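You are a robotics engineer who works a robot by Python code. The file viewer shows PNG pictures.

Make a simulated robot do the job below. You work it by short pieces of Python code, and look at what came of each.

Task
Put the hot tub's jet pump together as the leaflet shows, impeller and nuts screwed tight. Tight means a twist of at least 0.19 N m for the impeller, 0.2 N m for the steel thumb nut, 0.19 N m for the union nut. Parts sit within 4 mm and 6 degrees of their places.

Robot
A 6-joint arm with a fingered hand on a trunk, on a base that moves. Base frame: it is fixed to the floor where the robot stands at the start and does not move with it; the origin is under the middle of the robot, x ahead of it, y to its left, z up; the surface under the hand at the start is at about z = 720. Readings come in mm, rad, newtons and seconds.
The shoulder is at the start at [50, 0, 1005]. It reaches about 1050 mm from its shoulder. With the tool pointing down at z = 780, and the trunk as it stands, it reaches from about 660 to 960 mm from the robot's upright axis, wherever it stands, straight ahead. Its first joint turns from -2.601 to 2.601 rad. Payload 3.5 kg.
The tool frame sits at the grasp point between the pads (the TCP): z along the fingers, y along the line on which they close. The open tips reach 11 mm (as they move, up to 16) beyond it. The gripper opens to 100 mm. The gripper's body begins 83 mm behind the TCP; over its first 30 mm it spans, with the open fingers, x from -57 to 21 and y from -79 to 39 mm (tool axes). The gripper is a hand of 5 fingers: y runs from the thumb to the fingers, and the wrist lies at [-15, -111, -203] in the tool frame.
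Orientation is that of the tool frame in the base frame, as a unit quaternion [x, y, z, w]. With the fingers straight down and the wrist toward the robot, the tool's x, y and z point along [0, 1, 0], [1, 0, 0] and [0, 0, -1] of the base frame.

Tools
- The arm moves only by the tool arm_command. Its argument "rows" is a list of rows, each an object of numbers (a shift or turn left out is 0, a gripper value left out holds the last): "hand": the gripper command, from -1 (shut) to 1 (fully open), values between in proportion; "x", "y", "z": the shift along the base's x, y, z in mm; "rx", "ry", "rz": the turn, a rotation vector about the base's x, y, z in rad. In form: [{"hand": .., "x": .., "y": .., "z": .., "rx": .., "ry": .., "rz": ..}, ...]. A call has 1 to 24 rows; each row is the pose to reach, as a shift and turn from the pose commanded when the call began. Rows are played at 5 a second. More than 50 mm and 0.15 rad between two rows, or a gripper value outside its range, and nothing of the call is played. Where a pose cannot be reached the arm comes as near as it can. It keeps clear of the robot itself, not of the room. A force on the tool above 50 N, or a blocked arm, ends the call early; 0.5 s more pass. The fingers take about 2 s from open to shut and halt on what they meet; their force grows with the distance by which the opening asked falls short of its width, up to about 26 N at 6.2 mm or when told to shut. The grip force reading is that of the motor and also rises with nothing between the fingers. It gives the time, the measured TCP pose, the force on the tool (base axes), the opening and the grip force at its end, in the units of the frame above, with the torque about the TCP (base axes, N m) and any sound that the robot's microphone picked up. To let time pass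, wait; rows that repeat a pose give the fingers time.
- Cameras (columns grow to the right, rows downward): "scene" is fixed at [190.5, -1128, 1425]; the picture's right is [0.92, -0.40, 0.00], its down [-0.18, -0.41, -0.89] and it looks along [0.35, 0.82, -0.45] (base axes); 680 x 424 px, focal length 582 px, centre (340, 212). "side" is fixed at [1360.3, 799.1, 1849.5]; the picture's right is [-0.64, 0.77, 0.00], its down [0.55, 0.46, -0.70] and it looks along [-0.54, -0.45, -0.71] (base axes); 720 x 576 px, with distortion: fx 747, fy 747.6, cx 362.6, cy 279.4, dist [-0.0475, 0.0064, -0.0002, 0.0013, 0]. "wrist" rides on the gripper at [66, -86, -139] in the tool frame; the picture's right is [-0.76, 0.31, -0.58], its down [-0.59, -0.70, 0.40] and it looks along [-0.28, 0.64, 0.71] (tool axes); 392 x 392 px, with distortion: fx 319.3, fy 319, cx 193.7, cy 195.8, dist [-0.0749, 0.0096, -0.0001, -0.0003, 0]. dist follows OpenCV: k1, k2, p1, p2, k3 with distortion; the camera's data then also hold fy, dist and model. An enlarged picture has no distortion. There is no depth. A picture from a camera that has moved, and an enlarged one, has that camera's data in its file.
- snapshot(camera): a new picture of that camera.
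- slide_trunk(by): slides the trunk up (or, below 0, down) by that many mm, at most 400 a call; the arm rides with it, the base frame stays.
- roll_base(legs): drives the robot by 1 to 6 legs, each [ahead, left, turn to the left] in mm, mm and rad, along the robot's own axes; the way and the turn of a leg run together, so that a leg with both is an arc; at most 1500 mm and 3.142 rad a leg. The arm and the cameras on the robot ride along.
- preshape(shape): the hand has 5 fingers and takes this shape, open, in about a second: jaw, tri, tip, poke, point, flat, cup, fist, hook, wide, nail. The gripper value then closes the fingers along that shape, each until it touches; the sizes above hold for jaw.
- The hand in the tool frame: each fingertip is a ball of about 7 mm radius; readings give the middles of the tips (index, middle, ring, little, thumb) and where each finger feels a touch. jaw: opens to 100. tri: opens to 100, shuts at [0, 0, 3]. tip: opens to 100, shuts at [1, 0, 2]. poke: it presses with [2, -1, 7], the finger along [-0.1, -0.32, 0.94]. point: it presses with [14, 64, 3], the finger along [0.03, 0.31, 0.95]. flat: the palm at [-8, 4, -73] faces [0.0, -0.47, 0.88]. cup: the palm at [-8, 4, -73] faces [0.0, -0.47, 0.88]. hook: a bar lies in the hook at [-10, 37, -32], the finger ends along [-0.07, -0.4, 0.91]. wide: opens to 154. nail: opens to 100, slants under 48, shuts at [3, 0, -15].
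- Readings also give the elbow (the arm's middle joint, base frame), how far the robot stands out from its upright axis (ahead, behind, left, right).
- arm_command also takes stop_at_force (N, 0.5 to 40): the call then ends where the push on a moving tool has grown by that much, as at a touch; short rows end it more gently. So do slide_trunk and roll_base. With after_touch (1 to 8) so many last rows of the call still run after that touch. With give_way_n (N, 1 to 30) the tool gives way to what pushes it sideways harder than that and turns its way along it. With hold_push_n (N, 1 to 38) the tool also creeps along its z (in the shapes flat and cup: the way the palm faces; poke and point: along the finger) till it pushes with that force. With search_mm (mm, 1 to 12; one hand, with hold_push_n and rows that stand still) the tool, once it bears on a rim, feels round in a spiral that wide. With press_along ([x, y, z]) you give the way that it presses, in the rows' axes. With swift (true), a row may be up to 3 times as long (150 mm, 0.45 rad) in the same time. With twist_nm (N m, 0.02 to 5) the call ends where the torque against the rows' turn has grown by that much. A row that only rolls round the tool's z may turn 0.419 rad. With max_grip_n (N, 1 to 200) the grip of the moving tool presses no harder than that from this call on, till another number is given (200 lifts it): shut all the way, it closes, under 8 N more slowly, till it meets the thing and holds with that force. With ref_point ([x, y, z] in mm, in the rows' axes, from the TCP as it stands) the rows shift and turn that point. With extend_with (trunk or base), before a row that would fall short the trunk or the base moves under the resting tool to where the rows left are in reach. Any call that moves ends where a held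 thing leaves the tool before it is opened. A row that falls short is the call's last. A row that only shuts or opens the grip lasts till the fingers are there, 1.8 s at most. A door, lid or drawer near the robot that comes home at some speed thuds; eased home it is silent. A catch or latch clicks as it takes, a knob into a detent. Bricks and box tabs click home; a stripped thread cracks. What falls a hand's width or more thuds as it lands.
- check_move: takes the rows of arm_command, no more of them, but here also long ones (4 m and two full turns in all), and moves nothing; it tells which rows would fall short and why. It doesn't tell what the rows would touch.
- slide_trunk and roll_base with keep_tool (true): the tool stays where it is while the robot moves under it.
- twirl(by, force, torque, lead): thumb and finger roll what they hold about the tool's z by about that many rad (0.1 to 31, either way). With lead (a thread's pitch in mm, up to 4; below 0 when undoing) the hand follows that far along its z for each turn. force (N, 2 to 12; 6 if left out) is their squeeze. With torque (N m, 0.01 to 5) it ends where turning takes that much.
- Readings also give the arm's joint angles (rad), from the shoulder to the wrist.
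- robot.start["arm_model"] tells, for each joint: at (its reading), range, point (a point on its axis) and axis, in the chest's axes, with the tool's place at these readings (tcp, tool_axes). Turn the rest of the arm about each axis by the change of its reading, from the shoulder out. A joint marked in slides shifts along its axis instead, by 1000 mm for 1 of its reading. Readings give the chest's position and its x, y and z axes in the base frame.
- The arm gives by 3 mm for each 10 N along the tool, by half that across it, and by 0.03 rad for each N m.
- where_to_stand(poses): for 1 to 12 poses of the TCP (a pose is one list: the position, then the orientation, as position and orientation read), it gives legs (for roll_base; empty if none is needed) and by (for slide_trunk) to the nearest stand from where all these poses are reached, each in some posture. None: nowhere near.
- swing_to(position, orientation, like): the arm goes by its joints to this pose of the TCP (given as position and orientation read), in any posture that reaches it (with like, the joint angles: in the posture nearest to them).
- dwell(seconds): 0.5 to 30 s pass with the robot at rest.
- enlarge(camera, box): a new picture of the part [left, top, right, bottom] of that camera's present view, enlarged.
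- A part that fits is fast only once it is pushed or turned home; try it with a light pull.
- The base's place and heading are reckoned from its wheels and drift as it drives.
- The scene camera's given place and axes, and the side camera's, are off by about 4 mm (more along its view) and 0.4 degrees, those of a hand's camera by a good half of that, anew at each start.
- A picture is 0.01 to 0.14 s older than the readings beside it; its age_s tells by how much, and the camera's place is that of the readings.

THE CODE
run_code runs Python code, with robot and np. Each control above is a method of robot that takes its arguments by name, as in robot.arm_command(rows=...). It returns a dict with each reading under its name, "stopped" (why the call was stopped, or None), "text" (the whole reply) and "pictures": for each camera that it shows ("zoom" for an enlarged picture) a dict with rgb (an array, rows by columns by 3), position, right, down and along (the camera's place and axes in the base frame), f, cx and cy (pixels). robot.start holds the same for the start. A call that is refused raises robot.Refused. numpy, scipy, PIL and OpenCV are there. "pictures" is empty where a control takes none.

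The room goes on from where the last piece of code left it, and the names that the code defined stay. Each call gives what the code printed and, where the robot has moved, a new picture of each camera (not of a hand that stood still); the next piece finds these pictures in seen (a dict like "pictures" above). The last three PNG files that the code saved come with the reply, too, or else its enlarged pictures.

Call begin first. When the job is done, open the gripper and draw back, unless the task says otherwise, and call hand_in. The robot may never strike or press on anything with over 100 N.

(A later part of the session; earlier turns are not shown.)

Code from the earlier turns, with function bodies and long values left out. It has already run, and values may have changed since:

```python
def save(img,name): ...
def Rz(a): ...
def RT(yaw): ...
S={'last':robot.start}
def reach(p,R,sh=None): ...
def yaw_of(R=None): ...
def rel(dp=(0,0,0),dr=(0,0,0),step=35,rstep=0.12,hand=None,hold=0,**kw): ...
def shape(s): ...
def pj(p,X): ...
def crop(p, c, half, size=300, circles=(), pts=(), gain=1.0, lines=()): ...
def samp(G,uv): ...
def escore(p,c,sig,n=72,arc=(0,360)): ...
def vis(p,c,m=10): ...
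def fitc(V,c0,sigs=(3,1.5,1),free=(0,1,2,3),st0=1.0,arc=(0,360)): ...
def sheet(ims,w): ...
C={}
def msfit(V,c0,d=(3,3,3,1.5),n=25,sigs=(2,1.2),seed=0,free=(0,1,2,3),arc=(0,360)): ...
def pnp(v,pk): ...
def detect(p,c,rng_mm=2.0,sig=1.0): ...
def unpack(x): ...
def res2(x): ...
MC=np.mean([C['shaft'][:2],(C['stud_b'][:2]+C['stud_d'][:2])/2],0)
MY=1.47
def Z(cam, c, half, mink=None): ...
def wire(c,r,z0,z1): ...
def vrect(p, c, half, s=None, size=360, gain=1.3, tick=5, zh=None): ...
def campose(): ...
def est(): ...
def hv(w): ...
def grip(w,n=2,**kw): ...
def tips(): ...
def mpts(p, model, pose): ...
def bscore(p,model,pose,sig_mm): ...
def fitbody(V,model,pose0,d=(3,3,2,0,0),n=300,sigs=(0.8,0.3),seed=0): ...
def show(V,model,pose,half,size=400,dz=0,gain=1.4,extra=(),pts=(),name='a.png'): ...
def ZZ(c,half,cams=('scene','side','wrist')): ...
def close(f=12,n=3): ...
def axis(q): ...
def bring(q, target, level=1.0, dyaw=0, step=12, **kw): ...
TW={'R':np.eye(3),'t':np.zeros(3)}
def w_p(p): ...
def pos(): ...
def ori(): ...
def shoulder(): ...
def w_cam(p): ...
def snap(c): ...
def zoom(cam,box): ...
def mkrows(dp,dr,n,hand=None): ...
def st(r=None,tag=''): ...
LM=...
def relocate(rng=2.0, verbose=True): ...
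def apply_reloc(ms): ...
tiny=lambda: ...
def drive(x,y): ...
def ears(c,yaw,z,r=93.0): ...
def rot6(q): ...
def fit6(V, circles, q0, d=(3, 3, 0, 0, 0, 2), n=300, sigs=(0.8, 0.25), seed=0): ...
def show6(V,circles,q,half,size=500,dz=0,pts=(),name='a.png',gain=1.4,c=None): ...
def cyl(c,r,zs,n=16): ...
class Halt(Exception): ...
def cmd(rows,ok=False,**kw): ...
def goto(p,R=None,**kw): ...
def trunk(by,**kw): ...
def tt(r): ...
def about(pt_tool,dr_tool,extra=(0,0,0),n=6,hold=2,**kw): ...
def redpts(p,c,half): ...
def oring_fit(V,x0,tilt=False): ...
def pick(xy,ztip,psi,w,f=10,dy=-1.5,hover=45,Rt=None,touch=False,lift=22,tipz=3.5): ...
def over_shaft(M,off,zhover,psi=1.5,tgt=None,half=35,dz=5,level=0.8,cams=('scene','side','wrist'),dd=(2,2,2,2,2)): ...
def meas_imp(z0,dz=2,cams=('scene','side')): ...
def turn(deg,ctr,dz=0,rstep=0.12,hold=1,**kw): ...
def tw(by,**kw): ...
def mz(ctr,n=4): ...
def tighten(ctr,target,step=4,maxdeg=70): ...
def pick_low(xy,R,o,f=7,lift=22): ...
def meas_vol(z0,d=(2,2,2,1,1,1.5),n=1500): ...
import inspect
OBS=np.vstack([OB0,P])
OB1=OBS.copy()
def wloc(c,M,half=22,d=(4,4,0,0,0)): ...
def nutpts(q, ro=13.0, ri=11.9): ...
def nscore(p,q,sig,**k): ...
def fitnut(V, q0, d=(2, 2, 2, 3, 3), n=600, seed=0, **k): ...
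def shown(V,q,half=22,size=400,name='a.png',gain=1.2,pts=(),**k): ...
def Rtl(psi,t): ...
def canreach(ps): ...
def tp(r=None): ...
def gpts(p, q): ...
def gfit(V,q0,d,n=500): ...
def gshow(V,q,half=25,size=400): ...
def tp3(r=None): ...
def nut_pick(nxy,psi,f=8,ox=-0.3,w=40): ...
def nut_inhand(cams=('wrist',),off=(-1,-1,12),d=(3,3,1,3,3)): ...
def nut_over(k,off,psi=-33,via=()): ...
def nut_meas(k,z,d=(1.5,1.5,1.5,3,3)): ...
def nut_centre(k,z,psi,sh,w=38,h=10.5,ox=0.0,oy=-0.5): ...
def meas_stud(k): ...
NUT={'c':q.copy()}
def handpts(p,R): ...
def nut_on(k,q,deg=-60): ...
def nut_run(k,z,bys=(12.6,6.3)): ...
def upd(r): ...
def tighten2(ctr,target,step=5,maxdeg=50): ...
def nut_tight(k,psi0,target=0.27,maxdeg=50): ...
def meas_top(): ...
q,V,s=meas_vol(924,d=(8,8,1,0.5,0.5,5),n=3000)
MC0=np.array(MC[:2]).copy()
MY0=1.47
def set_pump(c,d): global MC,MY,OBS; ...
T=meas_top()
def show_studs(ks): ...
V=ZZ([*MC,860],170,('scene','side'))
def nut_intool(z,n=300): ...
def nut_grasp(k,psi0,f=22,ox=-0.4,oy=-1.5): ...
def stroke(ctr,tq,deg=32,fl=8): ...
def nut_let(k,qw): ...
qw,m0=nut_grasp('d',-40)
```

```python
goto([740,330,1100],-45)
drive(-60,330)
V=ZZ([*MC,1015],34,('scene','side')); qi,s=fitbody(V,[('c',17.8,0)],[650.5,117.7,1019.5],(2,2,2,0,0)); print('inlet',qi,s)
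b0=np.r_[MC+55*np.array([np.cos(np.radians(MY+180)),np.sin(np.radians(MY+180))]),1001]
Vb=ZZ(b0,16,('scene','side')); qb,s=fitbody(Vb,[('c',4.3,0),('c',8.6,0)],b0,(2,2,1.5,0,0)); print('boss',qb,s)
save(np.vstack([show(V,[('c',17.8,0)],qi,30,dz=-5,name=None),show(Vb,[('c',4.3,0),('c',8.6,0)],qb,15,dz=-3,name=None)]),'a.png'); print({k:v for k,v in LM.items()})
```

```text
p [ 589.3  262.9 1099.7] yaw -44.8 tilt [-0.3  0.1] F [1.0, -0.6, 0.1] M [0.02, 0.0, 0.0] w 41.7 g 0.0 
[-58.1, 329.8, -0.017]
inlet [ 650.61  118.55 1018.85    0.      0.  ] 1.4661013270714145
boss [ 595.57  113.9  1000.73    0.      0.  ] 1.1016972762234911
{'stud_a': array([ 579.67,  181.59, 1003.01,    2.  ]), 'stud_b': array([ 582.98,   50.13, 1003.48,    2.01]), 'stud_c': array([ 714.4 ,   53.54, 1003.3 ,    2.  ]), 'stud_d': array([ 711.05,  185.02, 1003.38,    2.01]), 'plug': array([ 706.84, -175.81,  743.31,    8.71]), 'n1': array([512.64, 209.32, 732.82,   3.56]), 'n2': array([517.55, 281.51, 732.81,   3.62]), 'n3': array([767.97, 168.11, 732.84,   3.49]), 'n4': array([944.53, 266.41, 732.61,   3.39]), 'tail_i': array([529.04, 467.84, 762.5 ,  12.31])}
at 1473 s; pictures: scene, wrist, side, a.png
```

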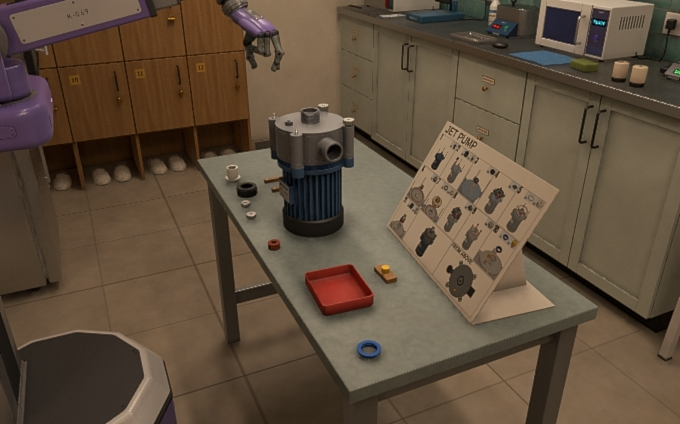

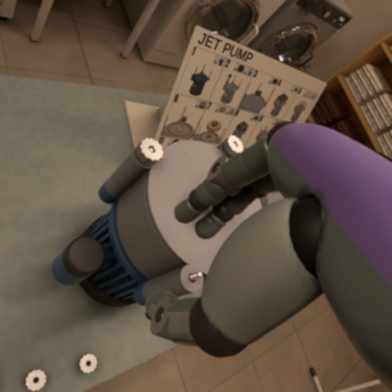

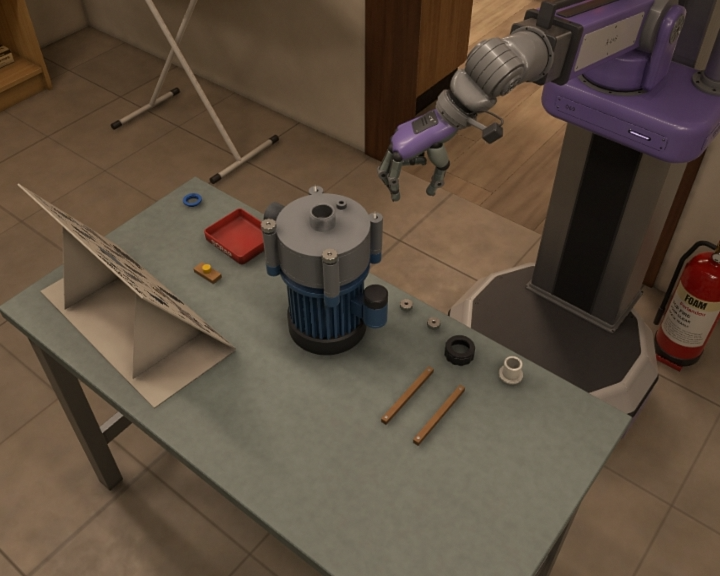

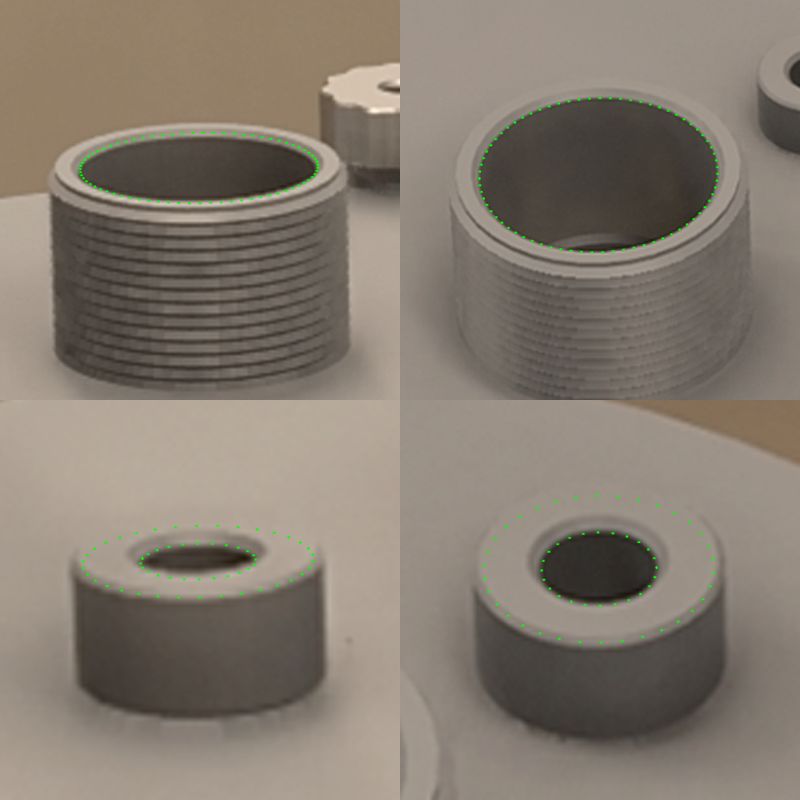

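```python
INL=np.array([650.6,118.5,1019.8]); BOSS=np.array([595.6,113.9,1001.4])
LM={k:LM[k] for k in ('plug','n1','n2','tail_i')}
LM.update(stud_a=C['stud_a'].copy(),stud_b=C['stud_b'].copy(),nc=np.r_[722.08,57.6,1005.15,4.1],nd=np.r_[711.3,188.4,1005.15,4.1])
for k in ('n1','n2'): LM[k]=np.r_[LM[k][:2],732.9,4.0]
m=relocate(10); 
def wcheck(items):
    for nm,c in items:
        v=Z('wrist',np.array(c)+[0,0,10],30); q,s=fitnut([v],c,(6,6,0,0,0),n=1200); print(nm,(q[:2]-c[:2]).round(2),round(s,2))
wcheck([('n1',[*C['n1'][:2],719.8]),('n2',[*C['n2'][:2],719.8]),('d',[711.3,188.4,992.1])]); tiny()
```

```text
landmarks 4 res [0.  0.2 0.3 0.4] true-est [-0.68 -0.32 -0.46] dyaw 0.10
n1 [ 0.24 -0.57] 1.61
n2 [ 0.43 -0.28] 1.64
d [ 1.52 -1.1 ] 1.54
at 1473 s; pictures: a.png
```

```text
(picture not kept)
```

```python
TW['t']=TW['t']+np.array([-0.7,0.4,0])
nxy=C['n2'][:2].copy()
for z in (1000,900,800,732): print(z,reach(np.r_[nxy,z],RT(-40)),reach(np.r_[560,300,z],RT(-40)))
goto([570,310,1000],-40); goto([565,310,860],-40); goto([*nxy,790],-40)
nut_pick(nxy,-40,ox=-0.4)
rel([0,15,10],step=20); rel([0,-15,-10],step=20,hold=3); tp3()
off=nut_inhand(('scene','wrist'))
```

```text
1000 {'ext': 429, 'elev': 0, 'j6': 63} {'ext': 472, 'elev': 0, 'j6': 64}
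900 {'ext': 440, 'elev': -13, 'j6': 52} {'ext': 482, 'elev': -12, 'j6': 54}
800 {'ext': 472, 'elev': -25, 'j6': 42} {'ext': 512, 'elev': -23, 'j6': 44}
732 {'ext': 504, 'elev': -32, 'j6': 36} {'ext': 542, 'elev': -29, 'j6': 39}
Traceback (most recent call last):
  File "code152", line 4, in <module>
    goto([570,310,1000],-40); goto([565,310,860],-40); goto([*nxy,790],-40)
                                                       ~~~~^^^^^^^^^^^^^^^^
  File "code61", line 12, in goto
    r=_goto(p,R,**kw)
  File "code23", line 15, in goto
    assert t.startswith('every row'),t[:500]
           ~~~~~~~~~~~~^^^^^^^^^^^^^
AssertionError: would fall short: row 9, 10, 11, 12 (row 9: joint 3 at its end (1 is at the shoulder); short by 8.0 mm and 0.0 rad; the last pose is in reach with the trunk moved by -450.0 mm; with extend_with the robot looks for a place from which the rows are in reach)
fingertips at the last pose, as now bent (base frame): [[544.0, 256.0, 786.0], [534.0, 244.0, 786.0], [489.0, 262.0, 831.0], [484.0, 254.0, 838.0], [496.0, 288.0, 787.0]]
at 1476 s; pictures: scene, wrist, side
```

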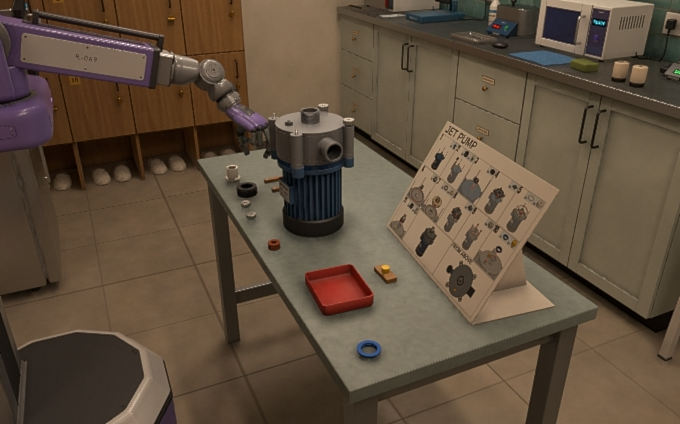

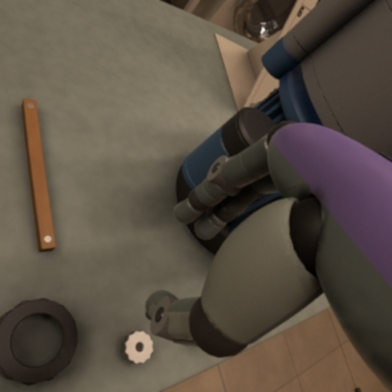

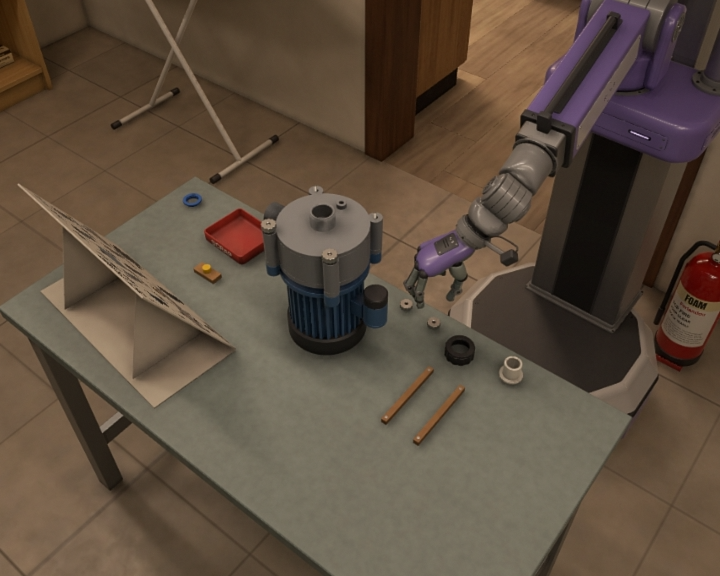

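```python
print(reach(np.r_[nxy,770],RT(-55)))
goto([*(nxy+[12,6]),790],-55)
nut_pick(nxy,-55,ox=-0.4)
rel([10,10,10],step=20); rel([-10,-10,-10],step=20,hold=3); tp3()
off=nut_inhand(('scene','wrist'))
```

```text
{'ext': 503, 'elev': -27, 'j6': 50}
seen [-0.18  1.82] 0.7
Traceback (most recent call last):
  File "code153", line 3, in <module>
    nut_pick(nxy,-55,ox=-0.4)
    ~~~~~~~~^^^^^^^^^^^^^^^^^
  File "code127", line 8, in nut_pick
    c=np.r_[nxy,719.8]; V=ZZ(c+[0,0,8],22,('wrist',)); qn,s=fitnut(V,c,(3,3,0,0,0),n=200); print('seen',qn[:2]-nxy,round(s,2)); assert s>1.0
                                                                                                                                       ^^^^^
AssertionError
at 1480 s; pictures: scene, wrist, side, 2726_zoom.png
```

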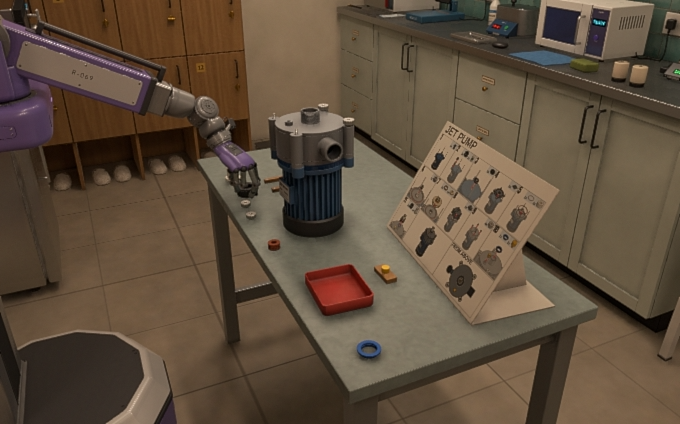

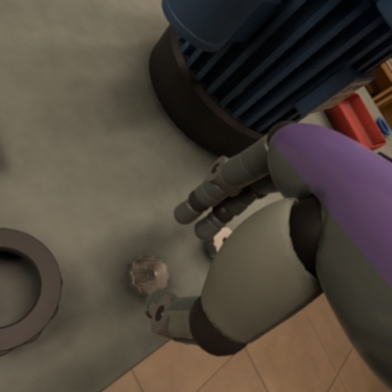

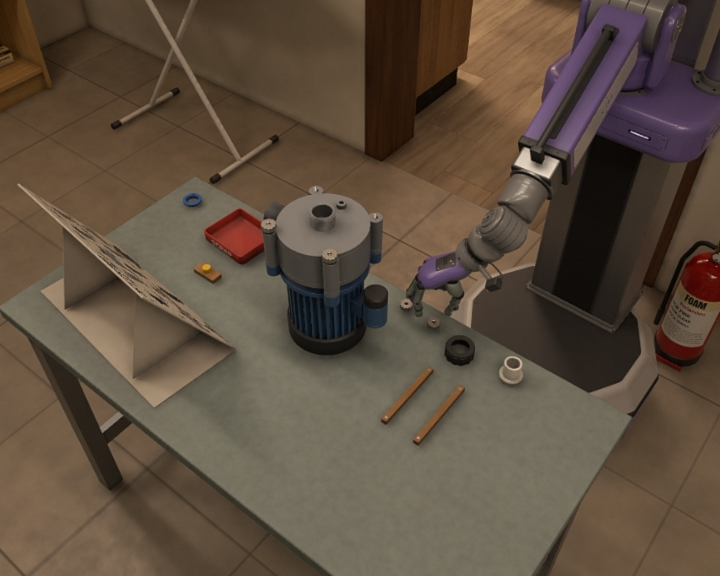

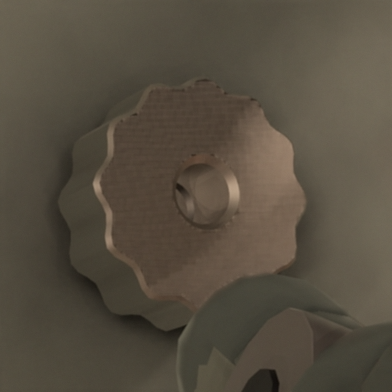

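```python
src=inspect.getsource(nut_pick).replace("assert s>1.0","assert s>0.6; shown(V,qn,name='b.png')").replace('n=200)','n=600)').replace('max_grip_n=600','max_grip_n=200'); exec(src)
nut_pick(nxy,-55,ox=-0.4)
rel([10,10,10],step=20); rel([-10,-10,-10],step=20,hold=3); tp3()
off=nut_inhand(('scene','wrist'))
```

```text
seen [-0.55  1.8 ] 0.69
corr [-0.57  1.61]
nut in tool [-0.63 -1.1  12.4 ]
   tips [[7.2, 28.0, 3.7], [-8.7, 27.0, 4.1], [0.1, -28.7, 3.1]] touch [None, None, [4.9, -31.0, 12.0]] g 0.0 z [728.63 728.22 728.97]
   tips [[8.5, 14.9, 3.5], [-9.5, 12.9, 4.1], [-0.6, -18.4, 3.3]] touch [[6.5, 11.2, 3.8], [-5.9, 9.8, 4.2], [0.8, -13.5, 2.8]] g 7.5 z [728.58 727.97 728.61]
   tips [[8.5, 14.9, 3.5], [-9.5, 12.9, 4.1], [-0.6, -18.4, 3.3]] touch [[8.2, 10.9, 3.1], [-6.4, 8.6, 3.7], [-0.1, -13.8, 2.8]] g 7.8 z [738.93 738.34 738.96]
   tips [[8.5, 14.9, 3.5], [-9.5, 12.9, 4.1], [-0.6, -18.4, 3.3]] touch [[7.7, 10.5, 3.8], [-5.7, 8.8, 4.0], [-0.4, -13.5, 2.7]] g 7.8 z [739.56 738.96 739.59]
[519.97 284.56 730.21  -1.04  -2.81   3.67] 1.13 in tool [ 1.5  -0.57 12.77]
at 1490 s; pictures: scene, wrist, side, b.png, a.png
```

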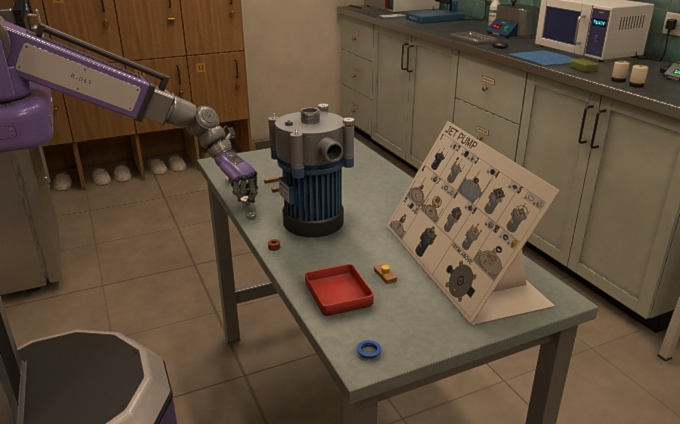

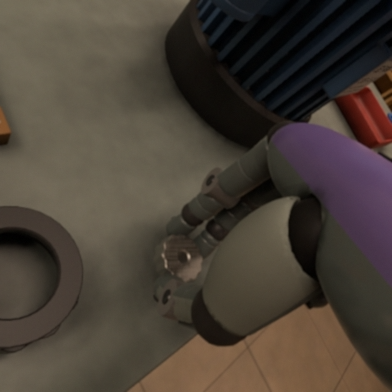

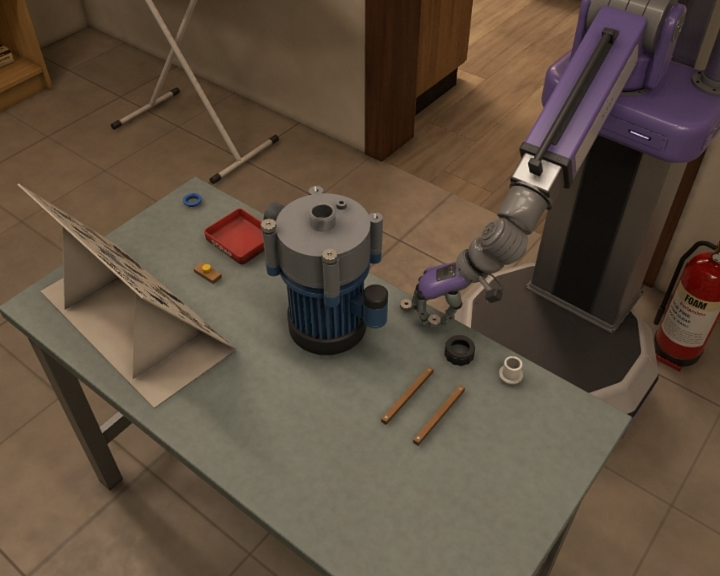

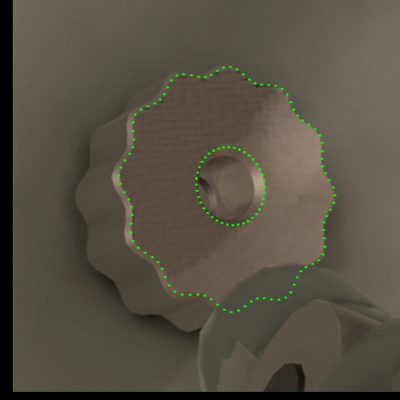

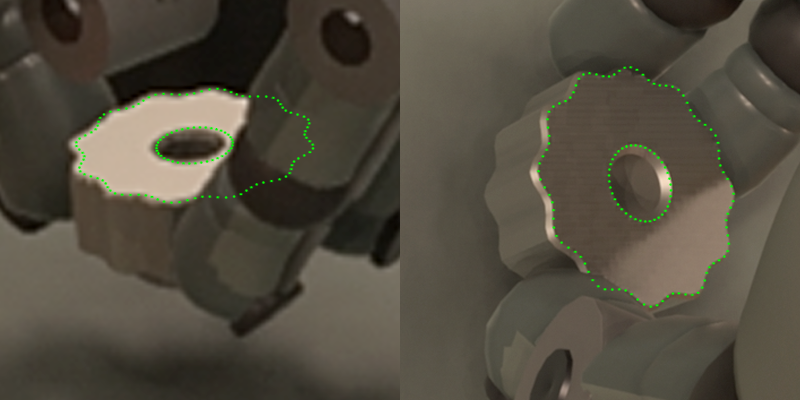

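```python
via=[([540,300,800],-55),([572,315,880],-55),([575,305,1060],-55),([600,170,1065],-42)]
print(canreach([(p,RT(y)) for p,y in via]+[([*C['stud_b'][:2],1050],RT(-33))])[:80])
q,V=nut_over('b',off,psi=-33,via=via)
```

```text
every row is in reach
fingertips at the last pose, as now bent (base frame): [[6
   tips [[8.1, 13.7, 4.3], [-8.9, 12.2, 3.8], [0.2, -20.0, 2.7]] touch [[7.8, 9.1, 3.6], [-5.8, 8.0, 3.8], [1.5, -14.6, 2.9]] g 7.6 z [794.72 795.36 796.42]
   tips [[8.6, 13.9, 4.3], [-8.9, 12.2, 3.8], [0.2, -20.0, 2.7]] touch [[8.3, 8.7, 3.3], [-5.4, 8.3, 4.6], [0.1, -14.7, 3.0]] g 7.8 z [875.79 876.25 877.29]
   tips [[8.6, 13.9, 4.3], [-8.4, 13.1, 4.5], [0.2, -20.0, 2.7]] touch [[8.7, 10.1, 4.4], [-4.8, 8.6, 4.5], [1.2, -14.8, 3.1]] g 8.5 z [1056.47 1056.2  1057.96]
   tips [[8.6, 13.9, 4.3], [-8.4, 13.1, 4.5], [0.2, -20.0, 2.7]] touch [[8.4, 10.1, 4.5], [-4.6, 7.5, 3.7], [1.2, -14.8, 3.5]] g 8.0 z [1059.44 1059.27 1061.34]
   tips [[8.6, 13.9, 4.3], [-8.4, 13.1, 4.5], [0.2, -20.0, 2.7]] touch [[7.8, 10.3, 3.7], [-5.1, 7.3, 3.8], [1.4, -14.5, 2.7]] g 8.0 z [1021.39 1021.28 1022.9 ]
hover [ 591.46   47.46 1012.88   -0.03   -0.74   -3.52] 1.09 in tool [ 2.04 -0.4  12.79]
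nut [ 591.31   47.1  1007.12   -0.14   -0.85   -2.99] 1.09 err [0.29 0.45]
 p [ 590.8   46.7 1019.3] yaw -32.8 tilt [-0.1 -0.3] F [-0.6, -0.2, -0.6] M [-0.03, 0.01, -0.01] w 15.0 g 8.0
at 1502 s; pictures: scene, wrist, side, a.png
```

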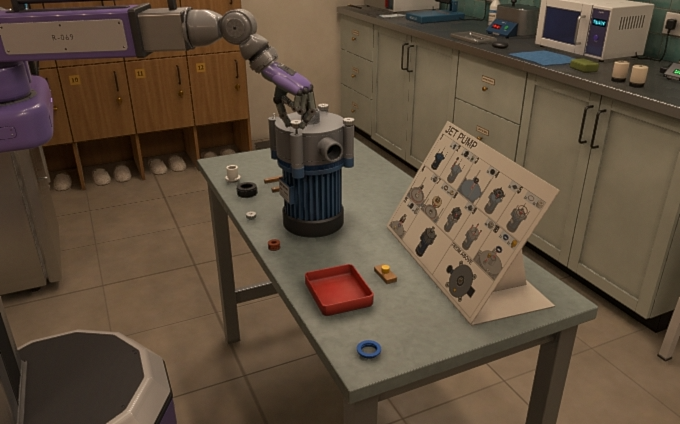

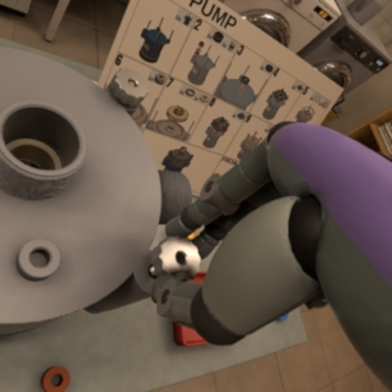

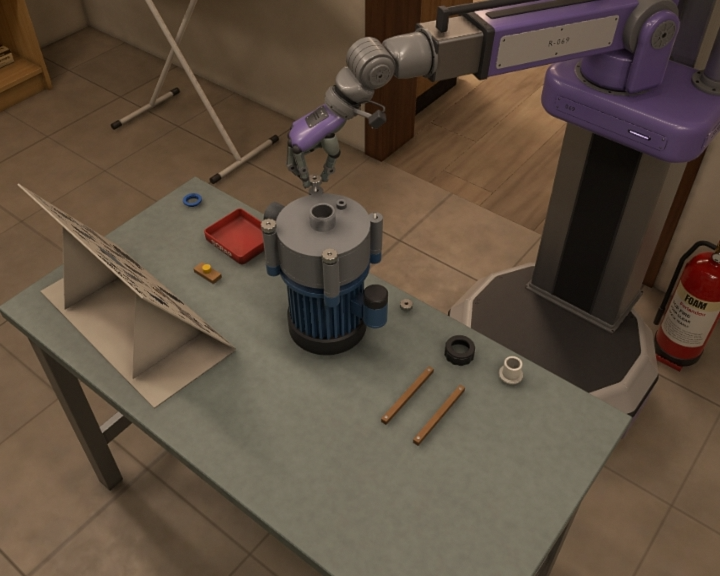

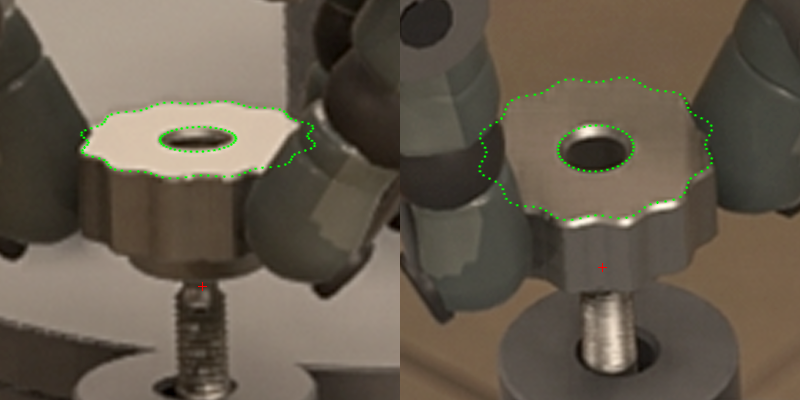

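```python
q=nut_on('b',q)
qt,qw=nut_centre('b',995.2,-33,'tip')
q,V=nut_run('b',995)
```

```text
p [ 590.6   44.8 1012.1] yaw -33.1 tilt [-0.1 -0.5] F [-1.2, 0.2, 0.3] M [-0.01, 0.04, -0.02] w 11.3 g 7.9 
nut [591.9   46.92 998.88   3.68   2.02  -1.77] 0.88 err [0.88 0.27]
 p [ 590.6   44.8 1012.1] yaw -33.1 tilt [-0.1 -0.5] F [-1.2, 0.2, 0.3] M [-0.01, 0.04, -0.02] w 11.3 g 7.9 
 p [ 590.5   44.6 1011.8] yaw -32.8 tilt [-0.1 -0.5] F [-1.97, -0.56, 1.85] M [-0.01, 0.02, 0.0] w 11.8 g 7.6 
nut [590.63  44.9  997.82   6.28   8.58   0.7 ] 0.78 err [-0.39 -1.74]
 p [ 590.5   44.6 1011.8] yaw -32.8 tilt [-0.1 -0.5] F [-1.97, -0.56, 1.85] M [-0.01, 0.02, 0.0] w 11.8 g 7.6 
Traceback (most recent call last):
  File "code156", line 1, in <module>
    q=nut_on('b',q)
  File "code142", line 7, in nut_on
    q,V=nut_meas(k,996,(1.0,1.0,2.5,3,3)); assert q[2]<996.5
                                                  ^^^^^^^^^^
AssertionError
at 1507 s; pictures: scene, wrist, side, a.png
```

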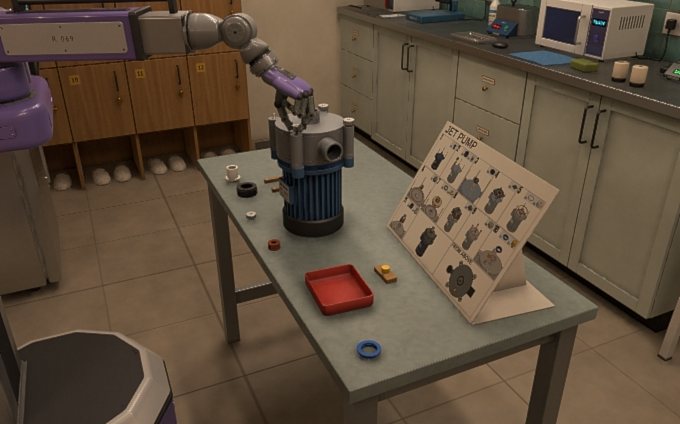

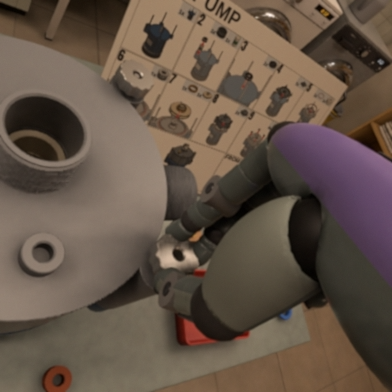

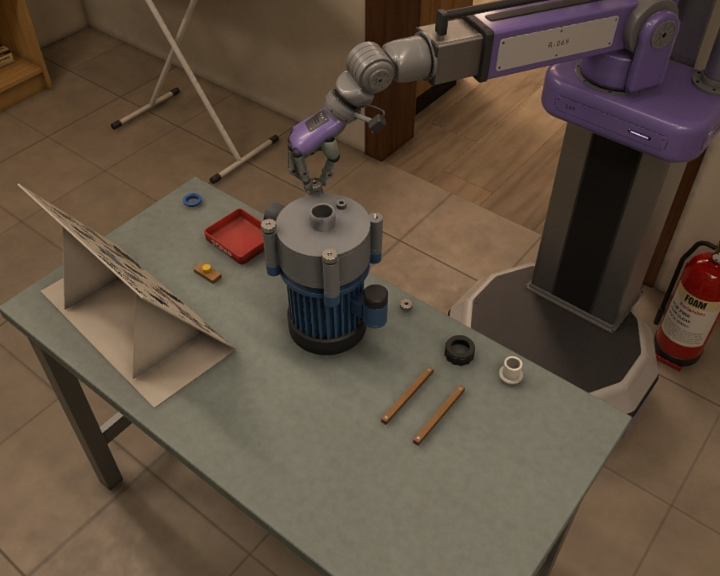

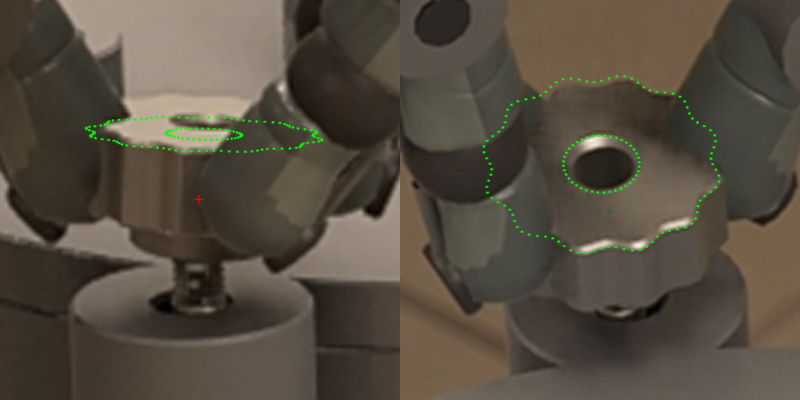

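```python
cmd([dict()]); tp3(); st()
tgt=C['stud_b'][:2]
V=ZZ([*tgt,1006],24); q,s=fitnut(V[:2],[*tgt,1000,2,2],(1.5,1.5,2,5,5),n=2000); print(q,s)
p,R=est(); print('in tool',R.T@(q[:3]-p))
save(np.vstack([shown(V,q,name=None),np.hstack([crop(v,q[:3]+[0,0,6],22,400,gain=1.3) for v in V])]),'a.png')
```

```text
tips [[8.0, 12.7, 2.9], [-8.8, 7.4, 3.1], [2.4, -15.2, 3.3]] touch [[7.1, 10.7, 3.4], [-7.2, 5.4, 3.0], [2.2, -14.5, 2.3]] g 8.4 z [1008.36 1008.25 1007.93]
 p [ 590.5   44.6 1011.8] yaw -32.8 tilt [-0.1 -0.5] F [-2.54, -1.15, 1.74] M [-0.02, 0.01, -0.05] w 11.8 g 8.4 
[591.81  46.82 998.71   4.8    3.77  -2.8 ] 0.8474066664633817
in tool [ 2.   -0.31 12.55]
at 1508 s; pictures: scene, wrist, side, a.png
```

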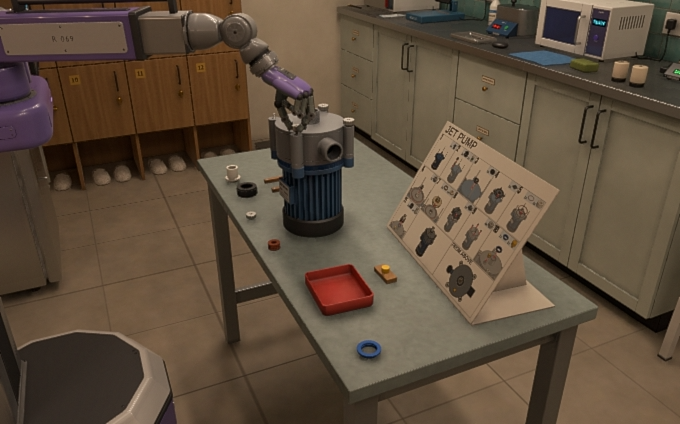

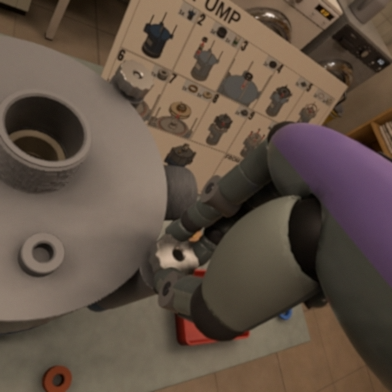

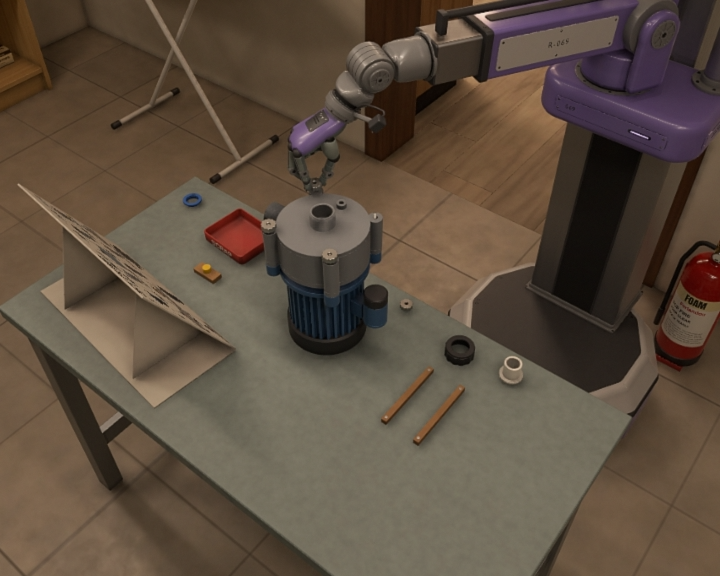

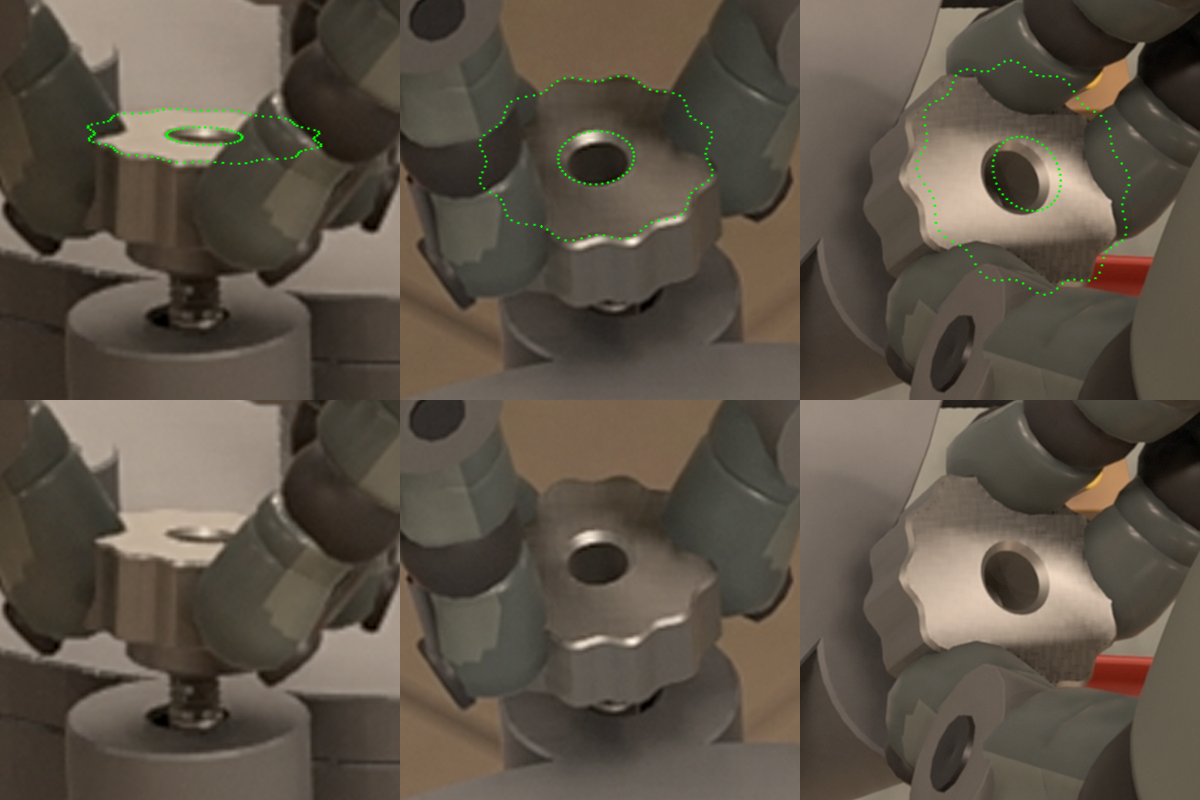

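```python
cmd([dict(hand=hv(w)) for w in (18,22,26,30,34,38,40,40)],ok=True); st()
q,V=nut_meas('b',997,(1.0,1.0,3,4,4))
```

```text
p [ 590.2   44.5 1010.1] yaw -32.9 tilt [ 0.1 -0.4] F [-0.29, 0.02, 0.27] M [0.02, 0.0, -0.03] w 39.6 g 0.1 
nut [590.85  47.06 995.44   0.1   -0.57  -2.95] 1.16 err [-0.17  0.41]
 p [ 590.2   44.5 1010.1] yaw -32.9 tilt [ 0.1 -0.4] F [-0.29, 0.02, 0.27] M [0.02, 0.0, -0.03] w 39.6 g 0.1
at 1511 s; pictures: scene, wrist, side, a.png
```

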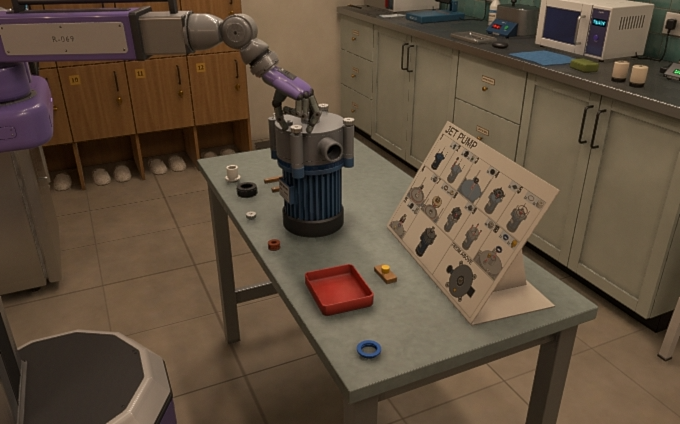

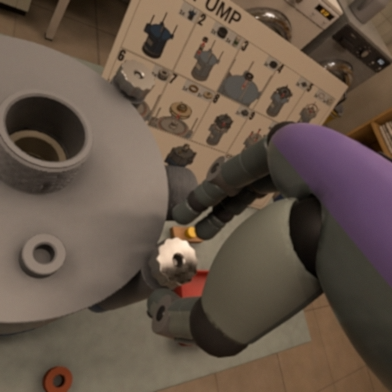

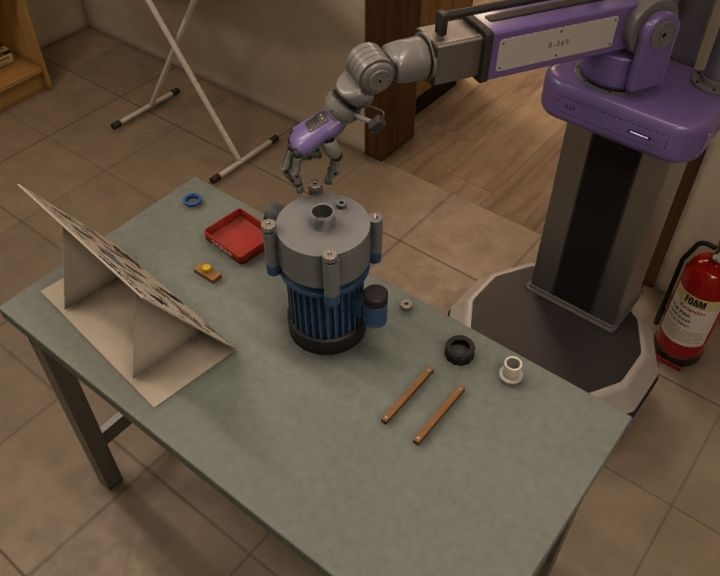

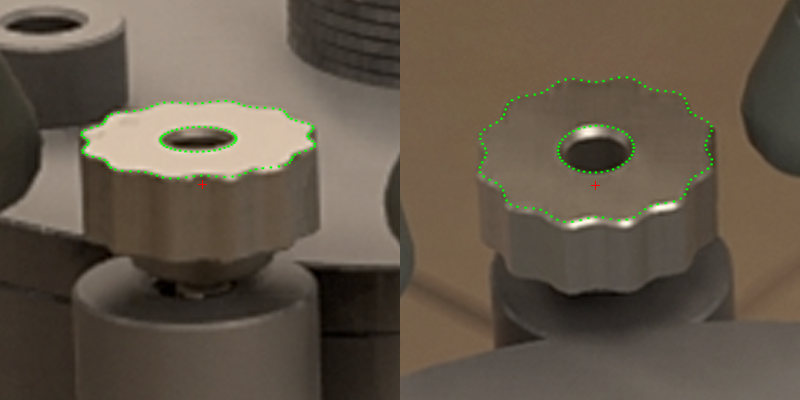

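```python
qt,qw=nut_centre('b',995.4,-33,'tip')
q,V=nut_run('b',995.4,(6.3,))
if q[2]<994.9: q,V=nut_run('b',q[2],(12.6,4))
```

```text
true [590.85  46.88 995.4    0.     0.    -2.71] 1.18 wrist off [-1.29  1.97] 1.24
left [ 0.49 -0.49  0.58] 
 p [ 590.2   48.6 1006.9] yaw -32.9 tilt [-0.1  0.1] F [0.28, -0.18, 0.0] M [0.0, 0.0, 0.0] w 30.1 g 0.0 fingers rolled: 6.336| strokes: 11
stops so far: 1, the hardest at 55 N | fingers rolled: 6.336 | strokes: 11
nut [590.87  47.05 994.18  -0.02  -0.46   4.56] 1.22 err [-0.15  0.4 ]
 p [ 590.2   48.6 1006.9] yaw -32.9 tilt [-0.1  0.1] F [0.28, -0.18, 0.0] M [0.0, 0.0, 0.0] w 30.1 g 0.0 fingers rolled: 6.336| strokes: 11
 p [ 590.3   48.8 1006. ] yaw -33.3 tilt [0.2 0.1] F [-0.82, 0.3, -0.05] M [-0.01, -0.04, 0.01] w 21.6 g 0.0 fingers rolled: 12.601| strokes: 22
stops so far: 1, the hardest at 55 N | fingers rolled: 12.601 | strokes: 22
nut [590.89  47.18 992.19   0.75   0.6    2.98] 1.18 err [-0.13  0.53]
 p [ 590.3   48.8 1006. ] yaw -33.3 tilt [0.2 0.1] F [-0.82, 0.3, -0.05] M [-0.01, -0.04, 0.01] w 21.6 g 0.0 fingers rolled: 12.601| strokes: 22
at 1591 s; pictures: scene, wrist, side, a.png
```

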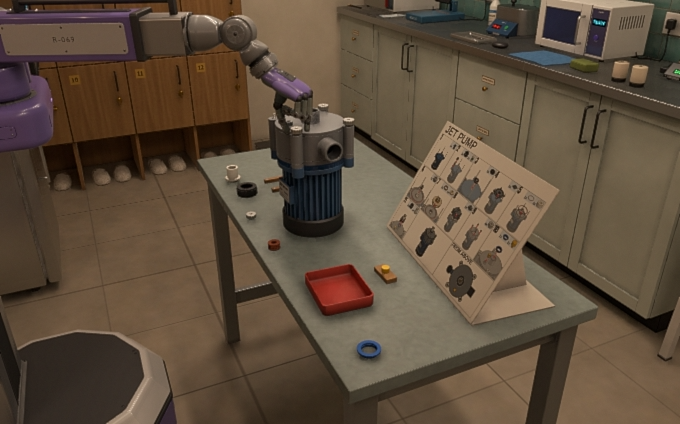

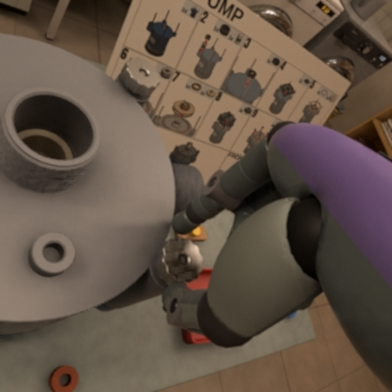

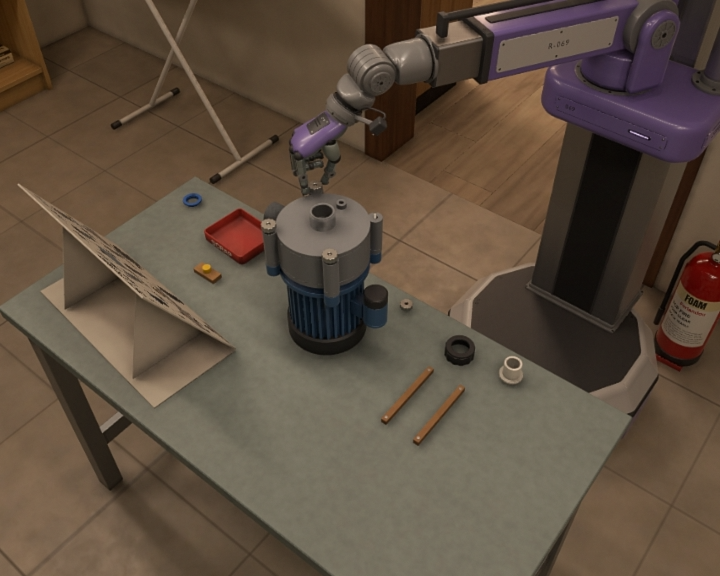

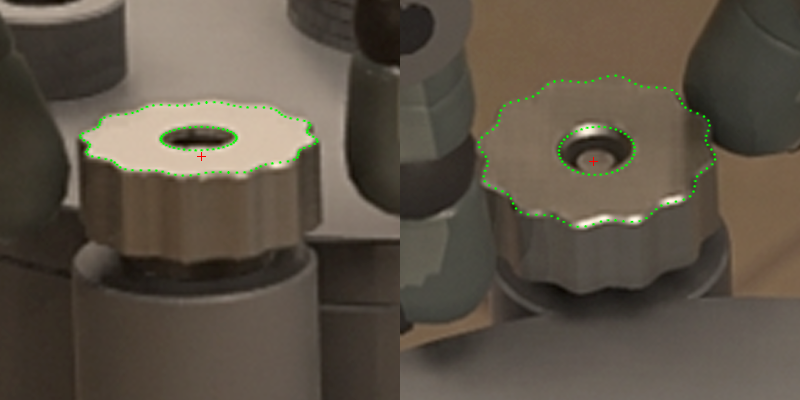

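```python
C['stud_b'][:2]=[590.9,47.05]
def nut_finish(k,psi0,goal=0.25,n=4):
    for i in range(n):
        qw,m0=nut_grasp(k,psi0); m=stroke(qw[:2],0.29-max(m0,0)); nut_let(k,qw)
        if m>=goal: break
    return m
m=nut_finish('b',-25,n=2)
```

```text
nut yaw 2.4 1.35 psi -12.6
in tool [-0.36 -1.54 13.42] 0.9
   tips [[9.4, 12.1, 4.3], [-8.3, 11.6, 4.1], [-0.1, -19.3, 3.4]] touch [[6.7, 9.2, 3.6], [-5.7, 7.8, 4.5], [0.5, -14.3, 3.3]] g 15.2 z [1000.78 1001.01 1001.83]
start 0.026 F tool [ 1.79 -1.4   0.33]
None
torque 0.232 F tool [-7.31 -3.18 -0.39] yaw -44.3
   tips [[7.9, 13.3, 2.5], [-10.0, 11.5, 2.4], [1.6, -19.4, 1.6]] touch [[6.7, 8.3, 3.6], [-8.2, 7.2, 3.1], [1.8, -15.3, 2.2]] g 22.4 z [1002.33 1002.44 1003.24]
nut [591.17  47.25 992.15   0.     0.    10.12] moved [0.27 0.2 ] turned (mod 30) 22.1
nut yaw -20.7 1.41 psi -35.7
in tool [ 0.26 -0.03 12.95] 1.48
in tool [-0.14 -1.95 12.55] 1.4
   tips [[9.1, 12.9, 3.6], [-8.5, 12.1, 2.4], [0.2, -19.1, 3.0]] touch [[6.6, 9.9, 4.3], [-6.4, 8.5, 2.8], [0.4, -15.8, 2.5]] g 22.2 z [1000.49 1001.66 1001.09]
start 0.036 F tool [-0.25 -0.39 -0.3 ]
stopped in row 12: the torque grew by the amount asked; the commanded pose is now the measured one
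torque 0.292 F tool [-3.11 -0.46  0.55] yaw -59.4
   tips [[8.0, 13.0, 3.0], [-9.6, 11.7, 3.6], [-1.1, -18.7, 4.1]] touch [[6.6, 8.7, 3.7], [-7.8, 8.8, 3.1], [0.2, -14.0, 3.5]] g 22.4 z [1001.63 1000.96 1000.48]
nut [591.29  47.58 992.07   0.     0.     2.26] moved [0.39 0.53] turned (mod 30) 8.0
at 1639 s; pictures: scene, wrist, side, a.png
```

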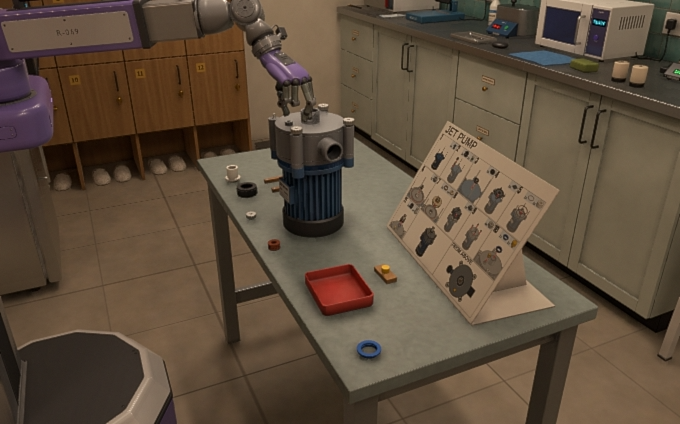

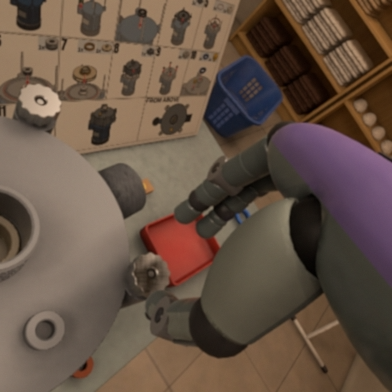

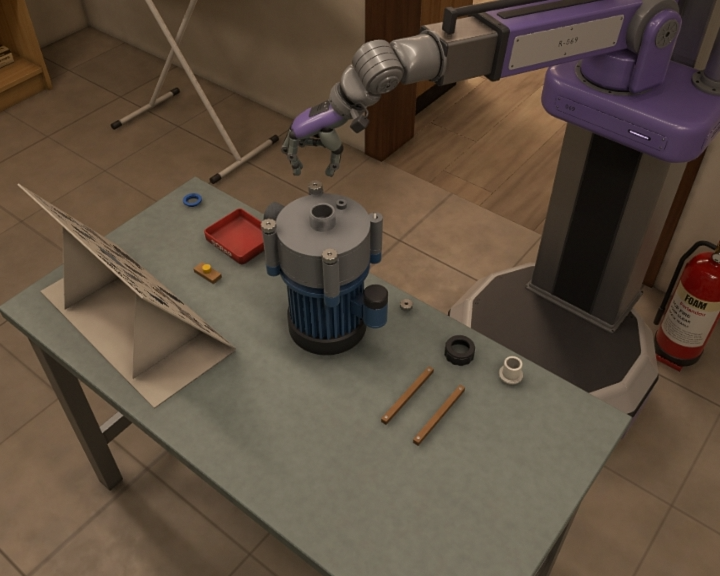

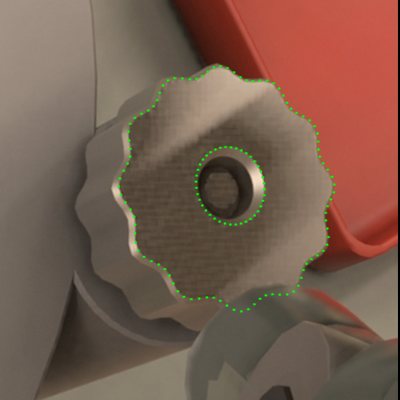

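```python
goto([595,110,1070],-50); goto([575,305,1060],-55); goto([572,320,880],-55); goto([540,290,800],-55); 
nxy=C['n1'][:2].copy(); goto([*(nxy+[5,25]),780],-55,step=15)
nut_pick(nxy,-55,ox=-0.8,f=6.5)
rel([5,15,10],step=20); rel([-5,-15,-10],step=20,hold=3); tp3()
off=nut_inhand(('scene','wrist'))
```

```text
seen [-1.59  1.47] 0.86
corr [ 0.04 -0.63]
nut in tool [-1.73 -1.32 12.17]
   tips [[9.1, 26.8, 4.9], [-9.1, 26.7, 2.6], [0.2, -27.9, 2.8]] touch [None, None, [4.5, -31.1, 12.2]] g 0.0 z [727.09 729.43 729.13]
   tips [[7.2, 13.7, 3.8], [-9.1, 15.6, 2.6], [-0.3, -17.9, 3.4]] touch [[6.1, 8.6, 3.9], [-8.7, 11.4, 2.6], [0.2, -14.3, 4.2]] g 6.9 z [728.03 729.28 728.37]
   tips [[7.2, 13.7, 3.8], [-9.1, 15.6, 2.6], [-0.3, -17.9, 3.4]] touch [[7.0, 9.0, 3.5], [-8.3, 11.6, 2.6], [-1.0, -12.5, 3.0]] g 6.8 z [737.91 739.16 738.28]
   tips [[7.2, 13.7, 3.8], [-9.1, 15.6, 2.6], [-0.3, -17.9, 3.4]] touch [[5.4, 8.8, 4.3], [-8.3, 11.3, 2.5], [-0.7, -13.1, 2.7]] g 5.9 z [736.54 737.8  736.9 ]
[511.17 211.   728.04  -0.31  -1.22 -11.92] 1.24 in tool [-1.88 -0.23 12.3 ]
at 1660 s; pictures: scene, wrist, side, b.png, a.png
```

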